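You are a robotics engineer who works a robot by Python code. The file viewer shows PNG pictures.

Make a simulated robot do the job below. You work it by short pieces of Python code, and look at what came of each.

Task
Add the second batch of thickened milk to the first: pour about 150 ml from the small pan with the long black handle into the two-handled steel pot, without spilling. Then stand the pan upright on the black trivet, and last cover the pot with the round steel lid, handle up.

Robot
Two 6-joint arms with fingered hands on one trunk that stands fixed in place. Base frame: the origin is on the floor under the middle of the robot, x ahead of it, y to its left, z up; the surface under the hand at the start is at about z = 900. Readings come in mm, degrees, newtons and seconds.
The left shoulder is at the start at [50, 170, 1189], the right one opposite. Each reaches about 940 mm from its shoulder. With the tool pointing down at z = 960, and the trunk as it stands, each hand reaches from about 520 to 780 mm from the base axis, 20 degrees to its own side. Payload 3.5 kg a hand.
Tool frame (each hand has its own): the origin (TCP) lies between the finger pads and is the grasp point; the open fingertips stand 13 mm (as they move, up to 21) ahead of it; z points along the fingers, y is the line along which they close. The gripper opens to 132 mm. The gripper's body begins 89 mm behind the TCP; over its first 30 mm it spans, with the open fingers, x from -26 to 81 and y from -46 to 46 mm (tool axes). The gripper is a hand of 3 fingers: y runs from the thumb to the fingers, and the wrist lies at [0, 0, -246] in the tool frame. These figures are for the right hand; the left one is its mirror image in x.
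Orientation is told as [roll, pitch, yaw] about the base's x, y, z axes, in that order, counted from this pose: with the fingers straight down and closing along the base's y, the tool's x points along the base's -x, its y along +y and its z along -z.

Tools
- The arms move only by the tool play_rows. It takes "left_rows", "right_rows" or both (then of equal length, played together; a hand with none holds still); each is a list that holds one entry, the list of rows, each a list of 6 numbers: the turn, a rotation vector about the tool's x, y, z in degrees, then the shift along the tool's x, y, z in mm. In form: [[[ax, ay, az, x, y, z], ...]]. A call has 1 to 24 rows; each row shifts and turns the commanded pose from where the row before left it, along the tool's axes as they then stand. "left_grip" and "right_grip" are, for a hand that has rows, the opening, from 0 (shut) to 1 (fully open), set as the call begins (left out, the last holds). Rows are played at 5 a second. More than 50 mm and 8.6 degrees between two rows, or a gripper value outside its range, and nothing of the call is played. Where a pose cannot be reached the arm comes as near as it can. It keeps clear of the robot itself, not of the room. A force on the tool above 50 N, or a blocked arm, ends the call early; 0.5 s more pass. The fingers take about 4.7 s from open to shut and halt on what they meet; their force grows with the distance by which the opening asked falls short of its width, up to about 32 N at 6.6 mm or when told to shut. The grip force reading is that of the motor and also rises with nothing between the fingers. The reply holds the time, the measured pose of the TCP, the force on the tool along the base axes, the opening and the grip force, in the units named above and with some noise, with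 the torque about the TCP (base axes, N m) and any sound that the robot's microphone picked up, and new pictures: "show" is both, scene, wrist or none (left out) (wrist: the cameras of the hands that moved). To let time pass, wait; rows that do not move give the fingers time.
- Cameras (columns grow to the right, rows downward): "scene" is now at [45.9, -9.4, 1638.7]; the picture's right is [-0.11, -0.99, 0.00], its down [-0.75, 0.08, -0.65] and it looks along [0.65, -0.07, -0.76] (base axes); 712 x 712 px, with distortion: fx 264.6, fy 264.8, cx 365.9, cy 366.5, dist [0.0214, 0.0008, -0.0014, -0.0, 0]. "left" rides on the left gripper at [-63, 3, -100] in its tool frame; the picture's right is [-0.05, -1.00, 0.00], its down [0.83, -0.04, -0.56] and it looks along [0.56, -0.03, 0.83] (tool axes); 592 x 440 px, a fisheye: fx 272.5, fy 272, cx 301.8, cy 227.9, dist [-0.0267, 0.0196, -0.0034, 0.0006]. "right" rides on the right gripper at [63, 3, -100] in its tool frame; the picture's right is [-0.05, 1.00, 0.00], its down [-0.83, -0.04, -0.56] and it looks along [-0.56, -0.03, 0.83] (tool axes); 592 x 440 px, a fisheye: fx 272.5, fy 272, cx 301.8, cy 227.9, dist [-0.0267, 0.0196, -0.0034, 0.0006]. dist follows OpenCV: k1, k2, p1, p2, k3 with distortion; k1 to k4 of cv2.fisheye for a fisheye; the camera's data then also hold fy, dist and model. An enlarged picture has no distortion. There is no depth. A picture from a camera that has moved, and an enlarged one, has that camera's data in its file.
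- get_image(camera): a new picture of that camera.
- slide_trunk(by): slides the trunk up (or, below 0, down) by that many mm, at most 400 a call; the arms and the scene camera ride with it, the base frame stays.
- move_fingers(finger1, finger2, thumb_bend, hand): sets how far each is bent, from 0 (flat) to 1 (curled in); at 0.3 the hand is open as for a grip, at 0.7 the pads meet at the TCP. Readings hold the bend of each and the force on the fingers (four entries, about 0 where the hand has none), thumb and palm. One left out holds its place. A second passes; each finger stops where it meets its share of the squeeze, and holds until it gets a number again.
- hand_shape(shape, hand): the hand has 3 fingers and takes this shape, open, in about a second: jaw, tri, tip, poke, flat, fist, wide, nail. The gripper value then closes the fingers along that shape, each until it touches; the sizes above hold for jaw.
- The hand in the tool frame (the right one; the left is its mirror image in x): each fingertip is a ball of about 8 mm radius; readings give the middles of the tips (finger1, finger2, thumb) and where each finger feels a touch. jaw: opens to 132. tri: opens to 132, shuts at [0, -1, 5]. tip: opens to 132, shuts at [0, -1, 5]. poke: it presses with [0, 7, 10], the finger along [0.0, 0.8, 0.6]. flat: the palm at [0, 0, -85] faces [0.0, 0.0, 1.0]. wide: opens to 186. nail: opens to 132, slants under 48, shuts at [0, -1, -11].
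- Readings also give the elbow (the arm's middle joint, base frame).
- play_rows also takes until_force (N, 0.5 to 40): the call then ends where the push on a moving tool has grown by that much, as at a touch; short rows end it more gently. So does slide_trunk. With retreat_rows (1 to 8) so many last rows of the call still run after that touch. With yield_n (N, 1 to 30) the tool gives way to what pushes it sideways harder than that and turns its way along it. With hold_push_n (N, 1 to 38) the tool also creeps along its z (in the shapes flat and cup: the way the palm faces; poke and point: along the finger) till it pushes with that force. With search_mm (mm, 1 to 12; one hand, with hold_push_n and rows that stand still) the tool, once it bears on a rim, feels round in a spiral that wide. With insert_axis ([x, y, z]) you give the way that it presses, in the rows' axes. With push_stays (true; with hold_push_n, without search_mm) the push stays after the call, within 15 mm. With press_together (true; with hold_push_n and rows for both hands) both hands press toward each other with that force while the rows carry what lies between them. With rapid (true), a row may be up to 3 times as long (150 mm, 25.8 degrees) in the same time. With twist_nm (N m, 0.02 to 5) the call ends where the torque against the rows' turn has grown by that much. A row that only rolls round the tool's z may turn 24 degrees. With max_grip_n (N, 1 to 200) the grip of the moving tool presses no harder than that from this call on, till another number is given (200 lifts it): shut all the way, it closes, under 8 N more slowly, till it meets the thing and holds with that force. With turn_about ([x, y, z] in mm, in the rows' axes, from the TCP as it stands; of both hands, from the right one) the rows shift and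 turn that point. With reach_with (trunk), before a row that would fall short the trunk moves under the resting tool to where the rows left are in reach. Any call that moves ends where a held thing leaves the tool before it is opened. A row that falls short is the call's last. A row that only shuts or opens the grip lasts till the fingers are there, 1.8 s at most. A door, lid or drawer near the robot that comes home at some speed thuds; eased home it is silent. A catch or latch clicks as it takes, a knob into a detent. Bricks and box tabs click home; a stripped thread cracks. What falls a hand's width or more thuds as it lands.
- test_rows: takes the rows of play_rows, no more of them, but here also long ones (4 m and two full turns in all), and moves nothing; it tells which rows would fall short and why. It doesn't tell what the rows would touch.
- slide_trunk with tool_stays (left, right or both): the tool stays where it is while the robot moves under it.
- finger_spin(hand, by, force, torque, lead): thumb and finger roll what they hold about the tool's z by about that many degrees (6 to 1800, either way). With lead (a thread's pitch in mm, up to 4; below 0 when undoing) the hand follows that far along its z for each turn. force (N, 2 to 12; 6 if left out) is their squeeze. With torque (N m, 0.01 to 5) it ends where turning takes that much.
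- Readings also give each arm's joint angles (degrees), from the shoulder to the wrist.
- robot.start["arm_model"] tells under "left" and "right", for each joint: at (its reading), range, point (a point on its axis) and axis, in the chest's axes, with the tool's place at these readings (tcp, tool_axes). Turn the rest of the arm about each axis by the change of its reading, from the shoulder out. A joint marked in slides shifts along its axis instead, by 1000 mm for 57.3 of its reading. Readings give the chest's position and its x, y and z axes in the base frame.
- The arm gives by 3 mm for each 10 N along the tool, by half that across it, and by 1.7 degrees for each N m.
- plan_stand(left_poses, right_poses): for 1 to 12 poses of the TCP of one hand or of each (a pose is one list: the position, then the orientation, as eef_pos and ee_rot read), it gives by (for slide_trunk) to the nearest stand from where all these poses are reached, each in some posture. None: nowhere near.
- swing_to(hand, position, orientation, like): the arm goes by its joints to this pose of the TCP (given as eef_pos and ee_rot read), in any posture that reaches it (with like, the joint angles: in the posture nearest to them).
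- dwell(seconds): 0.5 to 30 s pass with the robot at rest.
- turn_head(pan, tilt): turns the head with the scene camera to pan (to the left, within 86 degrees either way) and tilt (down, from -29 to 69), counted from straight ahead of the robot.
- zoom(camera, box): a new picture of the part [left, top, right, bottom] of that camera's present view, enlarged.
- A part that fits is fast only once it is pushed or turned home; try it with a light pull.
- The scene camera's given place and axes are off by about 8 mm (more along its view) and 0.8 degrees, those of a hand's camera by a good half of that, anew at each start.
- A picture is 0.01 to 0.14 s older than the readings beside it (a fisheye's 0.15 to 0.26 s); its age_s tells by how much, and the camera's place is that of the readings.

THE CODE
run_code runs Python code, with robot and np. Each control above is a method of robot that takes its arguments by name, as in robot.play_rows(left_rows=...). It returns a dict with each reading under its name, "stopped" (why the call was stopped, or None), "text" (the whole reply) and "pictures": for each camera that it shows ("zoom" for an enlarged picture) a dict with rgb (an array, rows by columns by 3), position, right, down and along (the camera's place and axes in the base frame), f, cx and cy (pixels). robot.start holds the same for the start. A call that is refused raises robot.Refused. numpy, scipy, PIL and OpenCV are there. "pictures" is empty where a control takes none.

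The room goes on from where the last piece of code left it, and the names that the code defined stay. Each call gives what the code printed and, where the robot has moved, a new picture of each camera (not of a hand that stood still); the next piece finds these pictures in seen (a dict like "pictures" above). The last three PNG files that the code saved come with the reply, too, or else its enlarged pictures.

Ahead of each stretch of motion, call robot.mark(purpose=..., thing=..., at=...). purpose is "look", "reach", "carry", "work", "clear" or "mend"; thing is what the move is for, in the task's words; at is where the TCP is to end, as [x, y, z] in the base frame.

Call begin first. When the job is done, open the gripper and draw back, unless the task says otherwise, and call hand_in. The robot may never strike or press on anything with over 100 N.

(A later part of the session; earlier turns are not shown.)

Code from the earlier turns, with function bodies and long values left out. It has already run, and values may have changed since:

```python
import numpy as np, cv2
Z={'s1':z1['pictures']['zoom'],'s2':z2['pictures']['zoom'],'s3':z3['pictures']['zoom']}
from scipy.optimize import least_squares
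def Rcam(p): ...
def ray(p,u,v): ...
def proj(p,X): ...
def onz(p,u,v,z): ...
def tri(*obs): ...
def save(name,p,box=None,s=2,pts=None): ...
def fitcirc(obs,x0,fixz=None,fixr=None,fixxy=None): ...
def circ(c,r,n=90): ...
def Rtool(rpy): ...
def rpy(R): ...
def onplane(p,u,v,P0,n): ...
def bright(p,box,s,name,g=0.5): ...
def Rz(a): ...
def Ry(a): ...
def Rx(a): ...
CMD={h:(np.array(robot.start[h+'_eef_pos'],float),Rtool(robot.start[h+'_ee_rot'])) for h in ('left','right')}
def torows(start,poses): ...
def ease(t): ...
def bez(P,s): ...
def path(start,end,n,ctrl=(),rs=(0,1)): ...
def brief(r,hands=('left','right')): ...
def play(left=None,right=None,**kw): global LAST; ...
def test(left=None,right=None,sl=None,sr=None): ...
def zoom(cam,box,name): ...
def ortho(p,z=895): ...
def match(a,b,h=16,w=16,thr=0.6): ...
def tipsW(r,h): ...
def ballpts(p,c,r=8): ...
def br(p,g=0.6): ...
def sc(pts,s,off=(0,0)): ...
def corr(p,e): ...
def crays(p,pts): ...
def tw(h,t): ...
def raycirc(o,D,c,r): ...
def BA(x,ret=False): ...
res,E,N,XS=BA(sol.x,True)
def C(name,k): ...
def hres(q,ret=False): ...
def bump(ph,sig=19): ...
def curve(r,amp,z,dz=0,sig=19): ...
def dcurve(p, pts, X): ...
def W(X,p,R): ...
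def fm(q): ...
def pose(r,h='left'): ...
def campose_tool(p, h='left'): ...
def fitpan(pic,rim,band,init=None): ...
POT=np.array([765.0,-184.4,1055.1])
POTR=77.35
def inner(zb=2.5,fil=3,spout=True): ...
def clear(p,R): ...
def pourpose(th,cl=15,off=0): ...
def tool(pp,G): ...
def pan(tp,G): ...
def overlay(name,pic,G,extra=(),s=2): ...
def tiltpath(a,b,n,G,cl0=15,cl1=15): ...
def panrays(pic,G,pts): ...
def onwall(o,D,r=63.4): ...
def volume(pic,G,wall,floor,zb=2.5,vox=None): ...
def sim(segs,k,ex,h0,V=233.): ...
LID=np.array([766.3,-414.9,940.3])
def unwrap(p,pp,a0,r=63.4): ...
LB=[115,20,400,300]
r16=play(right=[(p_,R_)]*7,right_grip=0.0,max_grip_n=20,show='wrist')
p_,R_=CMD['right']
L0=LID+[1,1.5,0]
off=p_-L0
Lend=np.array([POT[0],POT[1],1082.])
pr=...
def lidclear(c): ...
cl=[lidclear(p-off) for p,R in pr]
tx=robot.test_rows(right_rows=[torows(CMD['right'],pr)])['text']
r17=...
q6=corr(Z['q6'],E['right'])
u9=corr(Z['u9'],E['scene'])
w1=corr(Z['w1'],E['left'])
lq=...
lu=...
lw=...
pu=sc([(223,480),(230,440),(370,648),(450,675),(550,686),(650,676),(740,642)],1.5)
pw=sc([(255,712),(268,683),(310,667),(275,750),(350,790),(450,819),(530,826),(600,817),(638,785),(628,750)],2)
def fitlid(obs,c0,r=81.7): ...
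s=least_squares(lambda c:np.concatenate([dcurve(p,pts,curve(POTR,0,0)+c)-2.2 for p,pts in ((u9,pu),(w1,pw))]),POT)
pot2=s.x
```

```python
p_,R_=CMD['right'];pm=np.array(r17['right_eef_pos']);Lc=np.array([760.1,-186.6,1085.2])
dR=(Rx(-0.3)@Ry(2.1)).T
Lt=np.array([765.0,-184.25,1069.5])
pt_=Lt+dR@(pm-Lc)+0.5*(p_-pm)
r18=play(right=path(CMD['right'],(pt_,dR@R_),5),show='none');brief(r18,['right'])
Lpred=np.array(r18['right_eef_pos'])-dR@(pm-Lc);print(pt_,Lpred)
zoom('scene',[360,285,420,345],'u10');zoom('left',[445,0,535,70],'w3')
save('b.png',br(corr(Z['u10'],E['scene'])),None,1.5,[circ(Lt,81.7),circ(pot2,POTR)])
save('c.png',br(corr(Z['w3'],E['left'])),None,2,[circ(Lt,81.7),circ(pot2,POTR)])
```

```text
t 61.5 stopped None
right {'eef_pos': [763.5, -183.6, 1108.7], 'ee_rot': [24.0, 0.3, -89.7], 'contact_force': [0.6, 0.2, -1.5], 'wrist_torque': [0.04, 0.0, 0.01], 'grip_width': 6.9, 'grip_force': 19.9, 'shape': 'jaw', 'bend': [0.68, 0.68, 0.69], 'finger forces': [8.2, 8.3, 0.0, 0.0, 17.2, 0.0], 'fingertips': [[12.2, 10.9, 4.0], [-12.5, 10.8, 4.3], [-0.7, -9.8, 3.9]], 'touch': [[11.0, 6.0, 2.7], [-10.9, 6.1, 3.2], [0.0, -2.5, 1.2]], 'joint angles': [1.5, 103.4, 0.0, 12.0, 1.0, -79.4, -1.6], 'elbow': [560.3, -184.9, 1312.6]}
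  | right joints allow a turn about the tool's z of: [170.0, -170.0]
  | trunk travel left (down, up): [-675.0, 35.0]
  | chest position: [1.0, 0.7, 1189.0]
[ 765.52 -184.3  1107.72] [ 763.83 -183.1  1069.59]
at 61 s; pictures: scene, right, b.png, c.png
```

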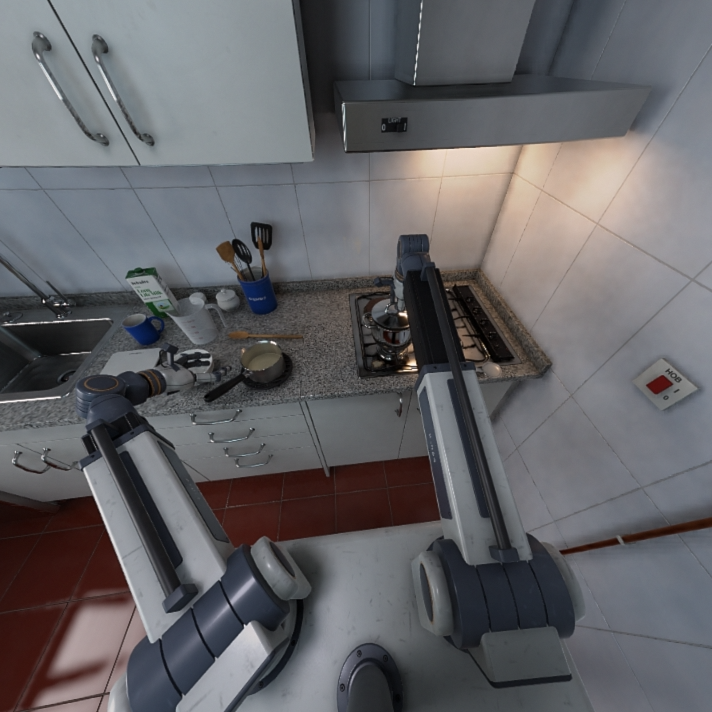

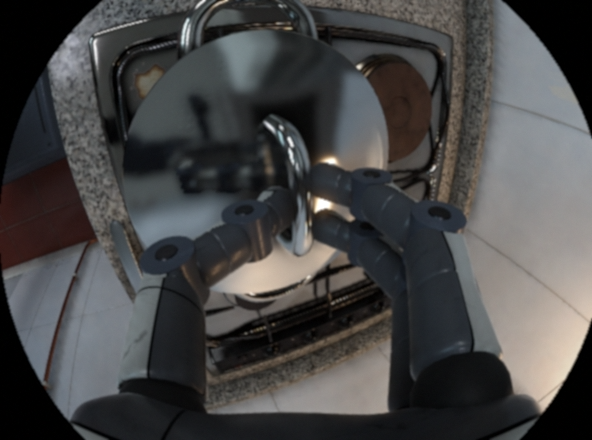

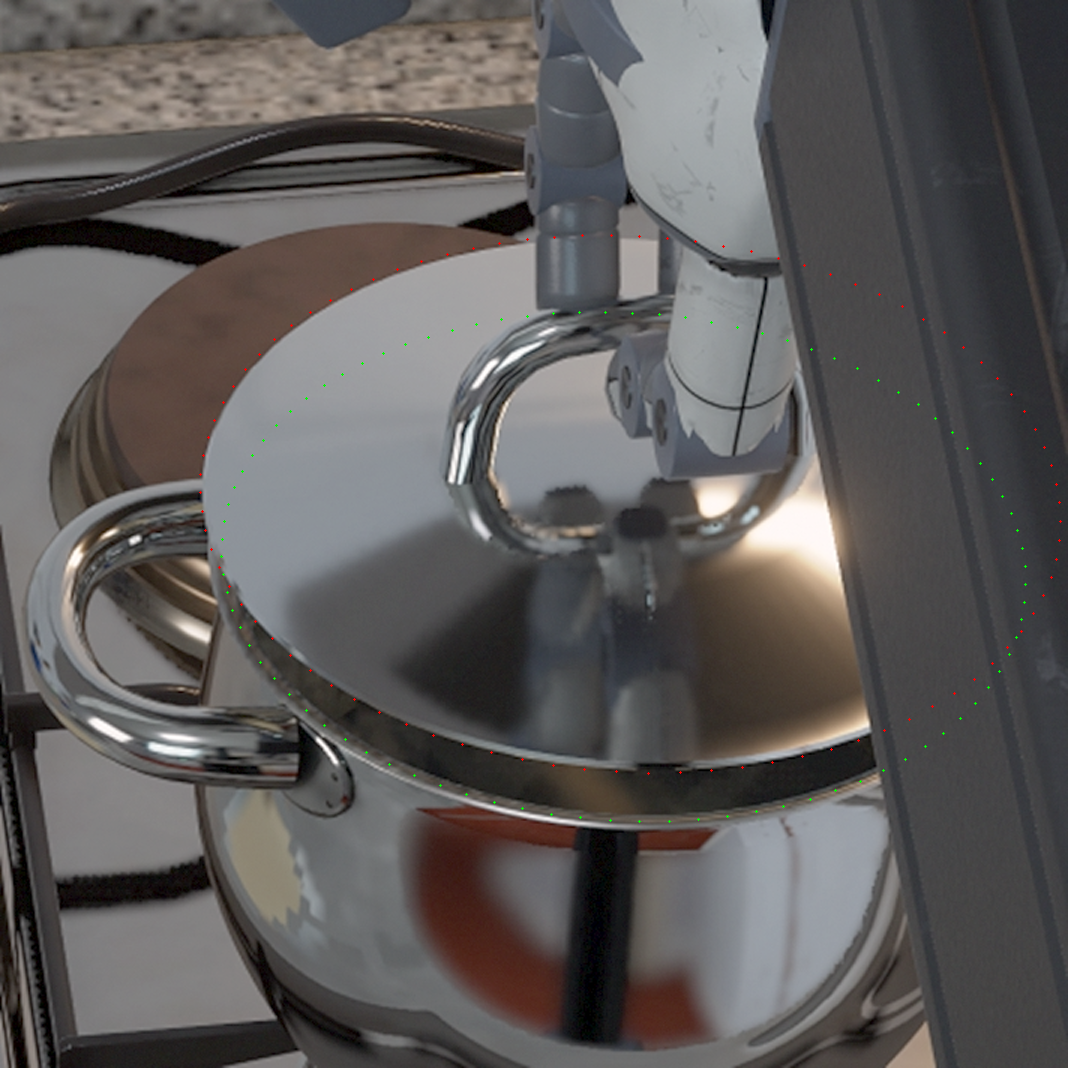

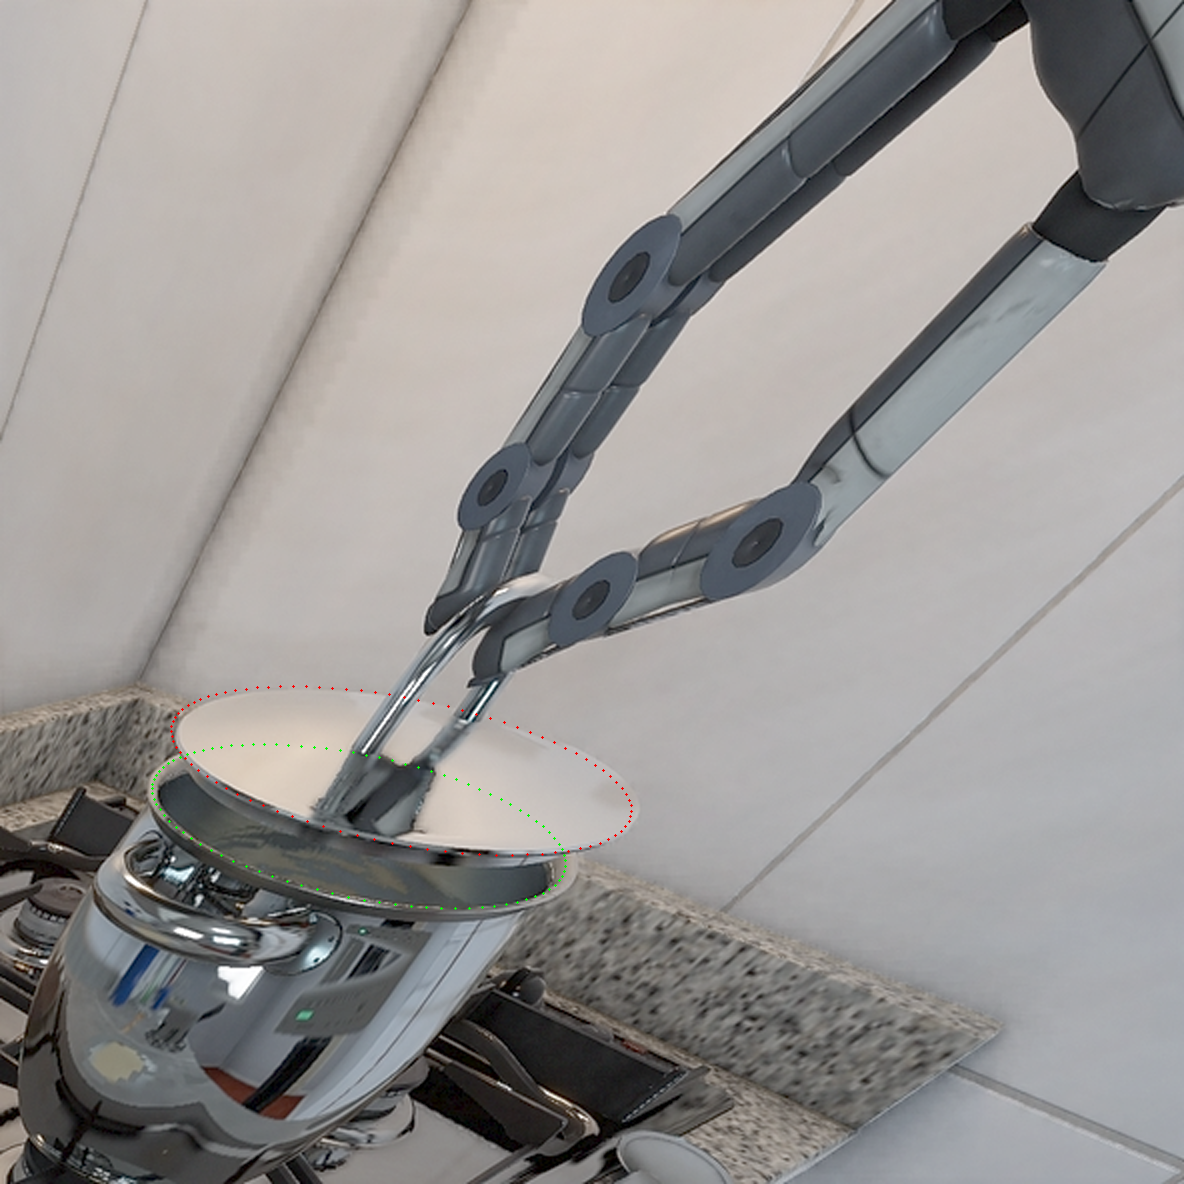

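```python
p_,R_=CMD['right']
r19=play(right=[(p_+[0.3,0,-d],R_) for d in (2.5,5,7.5,9.5,11,12.5,13.5,14.5,15.5)],until_force=3,show='none');brief(r19,['right'])
print(np.array(r19['right_eef_pos'])-dR@(pm-Lc))
Ls=np.array([765,-184.25,1057.8])
zoom('scene',[360,285,420,345],'u11');zoom('left',[445,0,535,70],'w4')
save('b.png',br(corr(Z['u11'],E['scene'])),None,1.5,[circ(Ls,81.7)])
save('c.png',br(corr(Z['w4'],E['left'])),[0,250,400,592],3,[circ(Ls,81.7)])
```

```text
t 63.7 stopped stopped in row 9 (right hand): the force on the tool changed by as much as was asked; the commanded pose now lies on the row's line, as far along as the tool got
right {'eef_pos': [764.2, -184.6, 1097.7], 'ee_rot': [24.0, 0.3, -89.7], 'contact_force': [0.4, -0.2, -1.3], 'wrist_torque': [-0.01, 0.03, -0.01], 'grip_width': 7.0, 'grip_force': 19.9, 'shape': 'jaw', 'bend': [0.69, 0.69, 0.69], 'finger forces': [8.6, 8.9, 0.0, 0.0, 17.4, 0.1], 'fingertips': [[12.2, 10.9, 4.0], [-12.5, 10.8, 4.3], [-0.7, -9.8, 3.9]], 'touch': [[11.3, 6.5, 2.8], [-12.2, 5.8, 2.2], [0.2, -4.0, 1.5]], 'joint angles': [1.5, 102.4, 0.0, 11.9, 1.0, -78.3, -1.6], 'elbow': [563.2, -184.3, 1300.9]}
  | right joints allow a turn about the tool's z of: [170.0, -170.0]
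  | trunk travel left (down, up): [-675.0, 35.0]
  | chest position: [0.9, 0.7, 1189.0]
  | stopped in row 9 (right hand): the force on the tool changed by as much as was asked; the commanded pose now lies on the row's line, as far along as the tool got
[ 764.53 -184.1  1058.59]
at 64 s; pictures: scene, right, b.png, c.png
```

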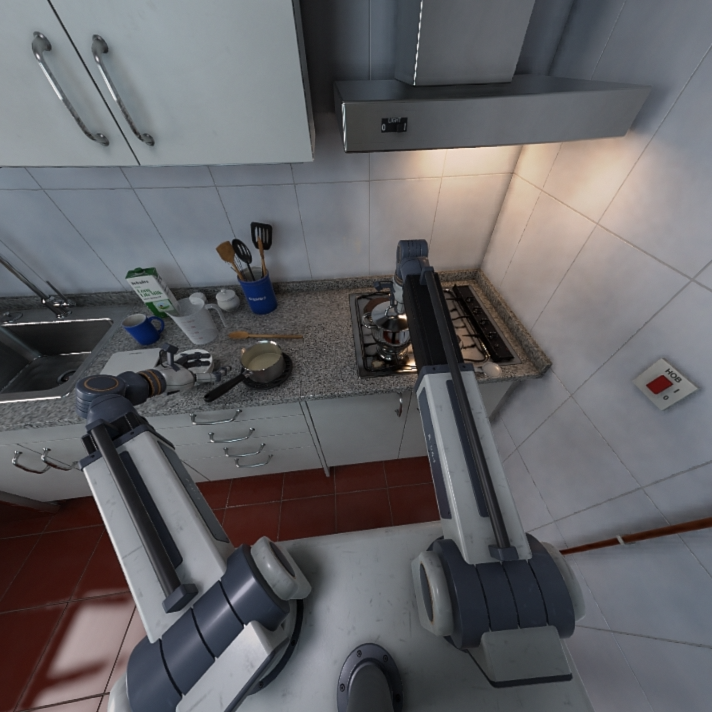

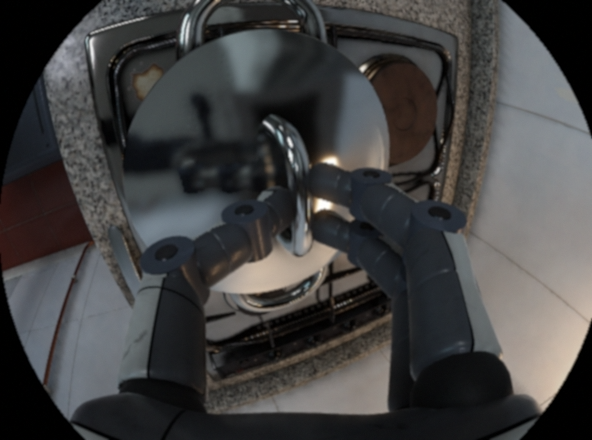

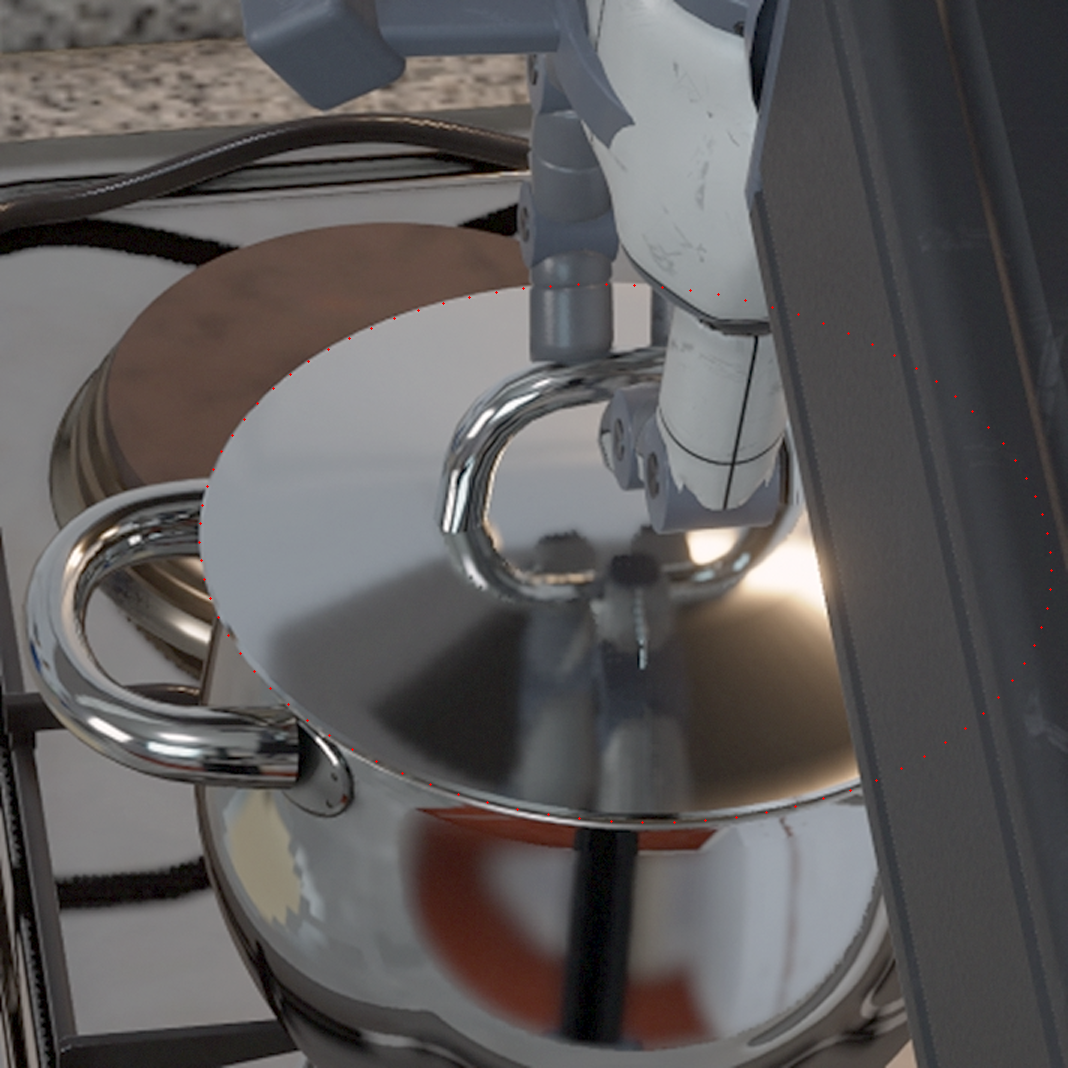

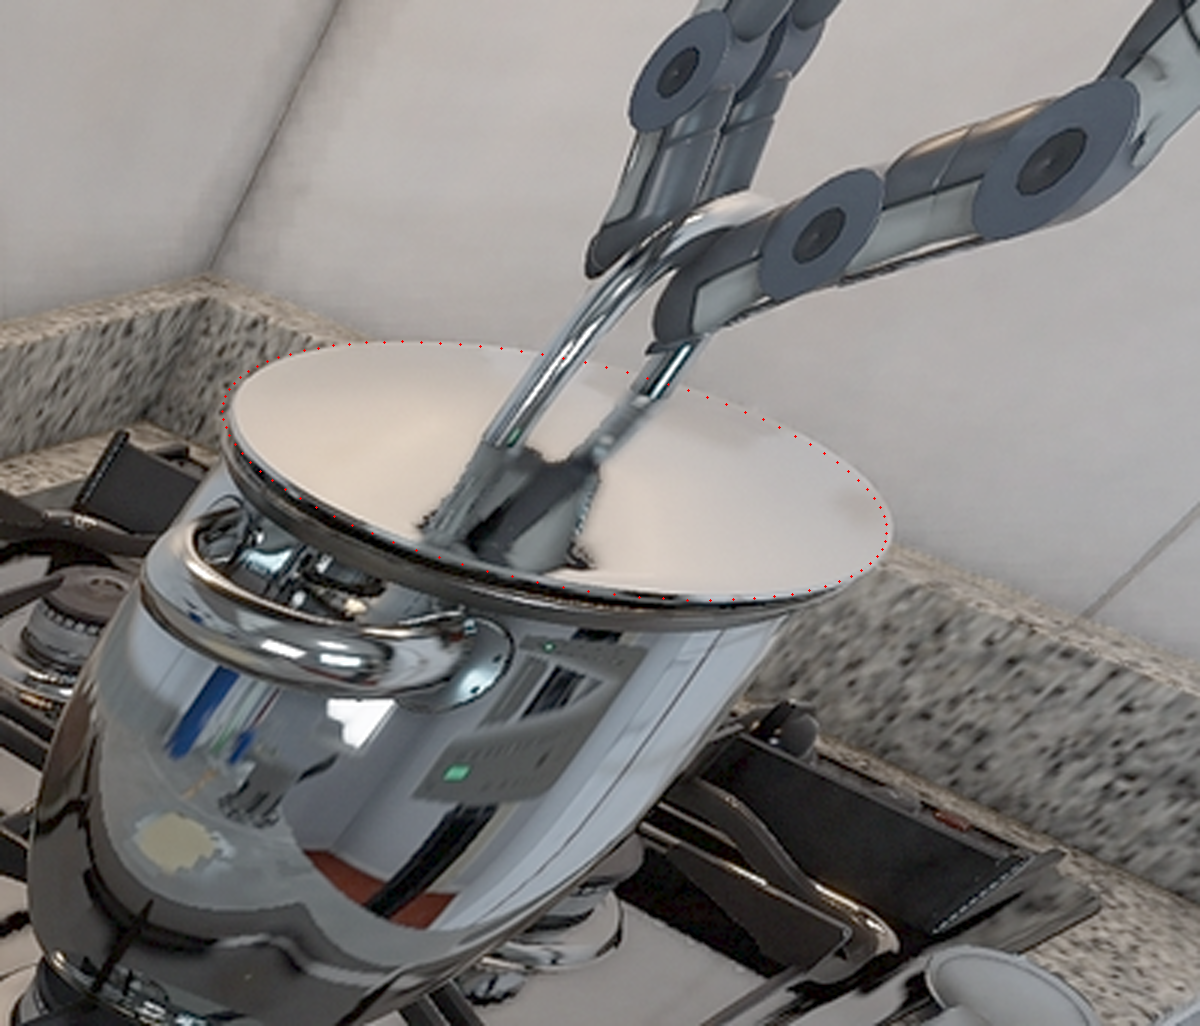

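```python
p_,R_=CMD['right']
endr=np.array([680,-275,1185.])
robot.mark(purpose='clear',thing='round steel lid on the pot',at=endr.tolist())
r20=play(right=[(p_+[0,0,-1],R_)]*5,right_grip=0.28);brief(r20,['right'])
if r20['right_grip_width']>28:
    r21=play(right=path(CMD['right'],(endr,R_),11,ctrl=[p_+[-22,0,70]]),right_grip=0.6,show='both');brief(r21)
    zoom('scene',[355,285,435,365],'u12');zoom('left',[445,0,535,70],'w5');zoom('scene',[100,220,340,420],'u13')
    save('a.png',Z['u13'],None,1.5)
    save('b.png',corr(Z['u12'],E['scene']),None,1.5,[circ(Ls,81.7)])
    save('c.png',br(corr(Z['w5'],E['left'])),[0,250,400,592],3)
```

```text
t 65.7 stopped None
right {'eef_pos': [764.3, -184.3, 1095.5], 'ee_rot': [24.0, 0.3, -89.7], 'contact_force': [0.0, -0.3, -0.4], 'mean force': [-0.1, 0.05, 0.18], 'wrist_torque': [-0.02, 0.0, -0.01], 'grip_width': 37.0, 'grip_force': 0.0, 'shape': 'jaw', 'bend': [0.59, 0.59, 0.59], 'finger forces': [0.1, 0.1, 0.2, 0.0, 0.0, 0.0], 'fingertips': [[12.0, 25.7, 5.5], [-12.3, 25.2, 5.0], [-0.4, -26.7, 3.3]], 'joint angles': [1.5, 102.2, 0.0, 11.8, 1.0, -78.2, -1.7], 'elbow': [565.8, -182.6, 1301.5]}
  | right joints allow a turn about the tool's z of: [170.0, -170.0]
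  | trunk travel left (down, up): [-675.0, 35.0]
  | chest position: [0.8, 0.8, 1189.0]
t 68.3 stopped None
left {'eef_pos': [579.0, 351.0, 1087.5], 'ee_rot': [4.7, -58.6, -35.4], 'contact_force': [-0.1, 0.3, 0.8], 'wrist_torque': [0.01, -0.01, 0.0], 'grip_width': 55.6, 'grip_force': 0.0, 'shape': 'jaw', 'bend': [0.53, 0.53, 0.53], 'finger forces': [0.0, 0.1, 0.0, 0.0, 0.1, 0.0], 'fingertips': [[-11.7, 35.4, 4.9], [12.0, 35.5, 5.4], [-0.1, -36.8, 4.5]], 'joint angles': [39.7, 93.4, 0.0, 1.7, 56.3, -74.5, 11.0], 'elbow': [318.7, 391.8, 1205.2]}
right {'eef_pos': [680.2, -275.3, 1183.7], 'ee_rot': [24.0, 0.3, -89.7], 'contact_force': [-0.1, -0.9, -0.2], 'wrist_torque': [0.01, -0.02, 0.06], 'grip_width': 77.7, 'grip_force': 0.0, 'shape': 'jaw', 'bend': [0.46, 0.46, 0.47], 'finger forces': [0.0, 0.1, 0.1, 0.0, 0.0, 0.0], 'fingertips': [[12.3, 46.4, 4.4], [-11.8, 47.2, 5.1], [-0.1, -48.0, 3.3]], 'joint angles': [11.5, 112.3, 0.0, 9.3, 5.1, -88.7, -10.7], 'elbow': [489.2, -256.2, 1372.9]}
  | right joints allow a turn about the tool's z of: [180.0, -160.0]
  | trunk travel left (down, up): [-675.0, 35.0]
  | chest position: [0.7, 0.6, 1189.0]
at 68 s; pictures: scene, right, a.png, b.png, c.png
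```

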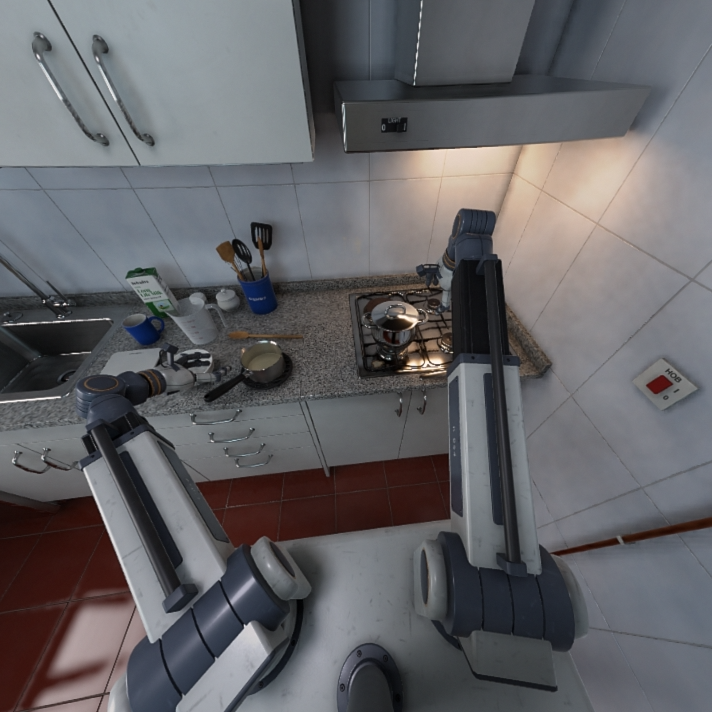

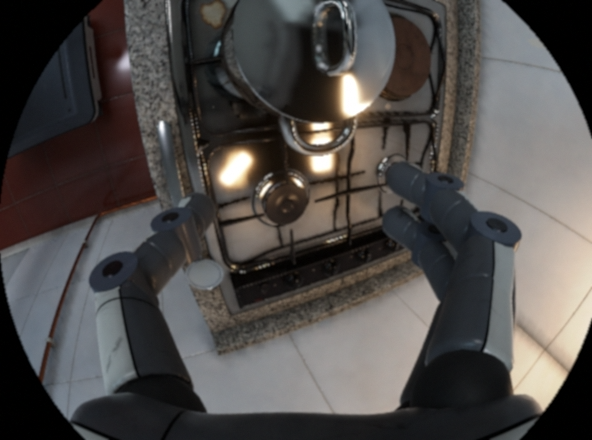

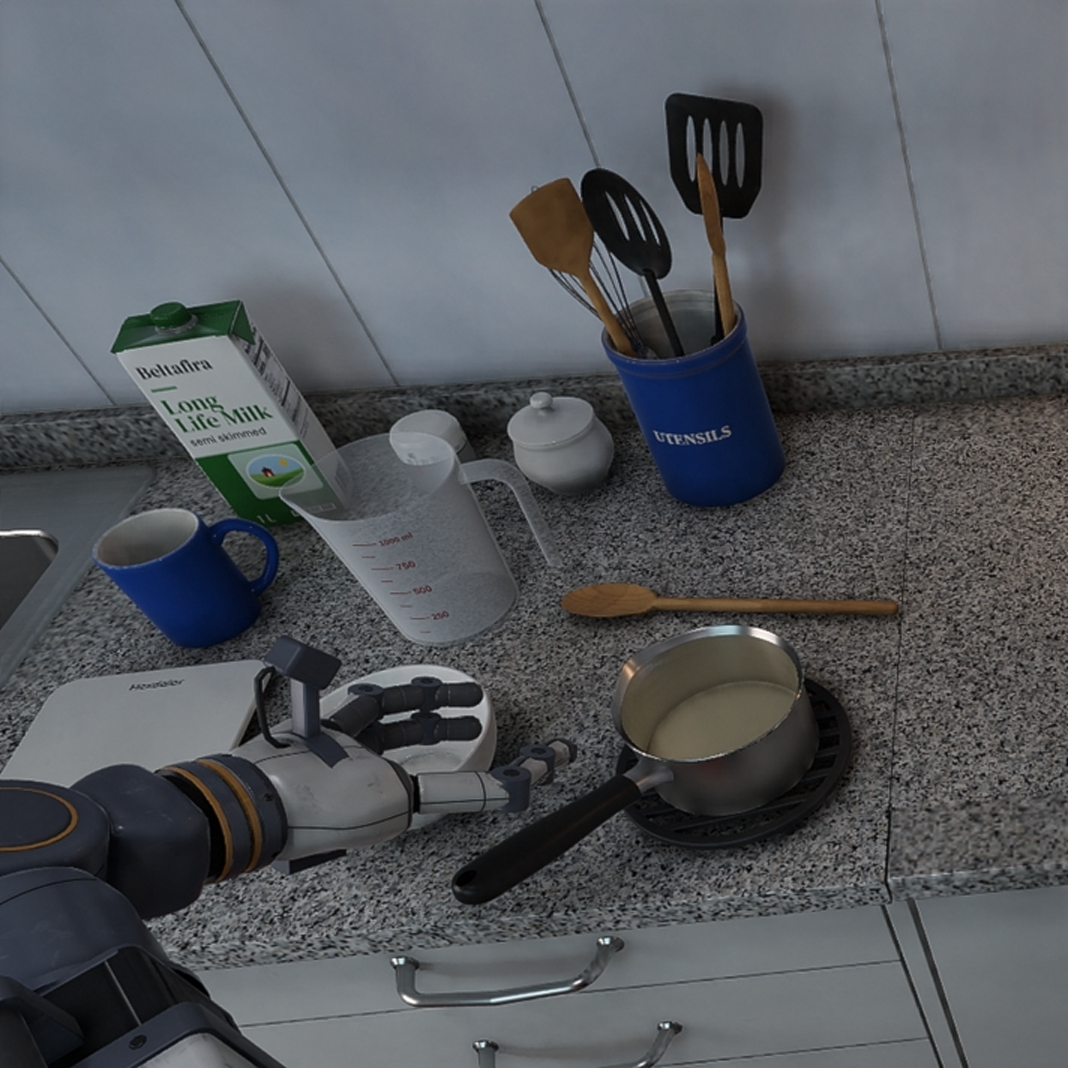

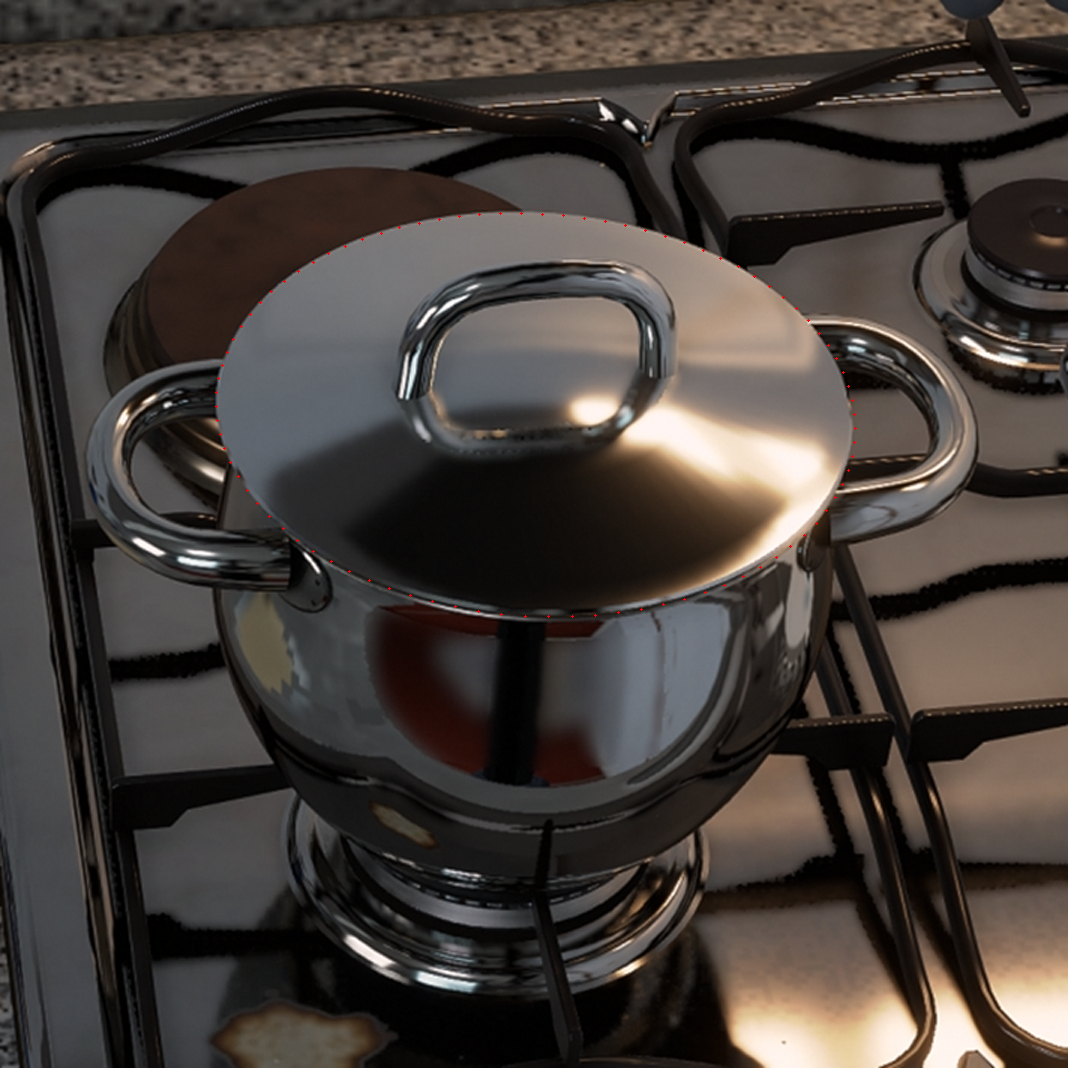

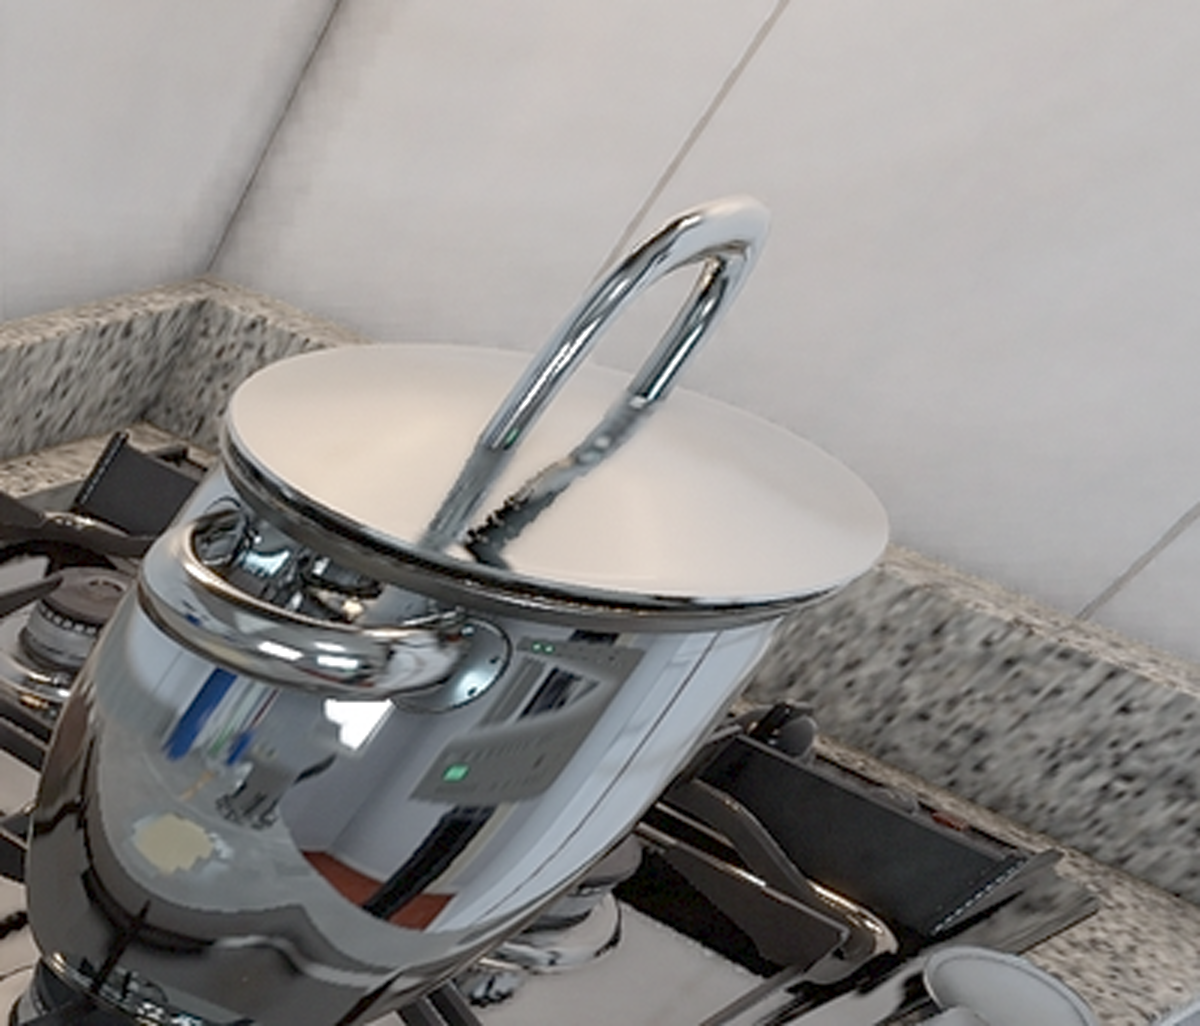

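Request:
hand_in()

```text
Handed in.
```

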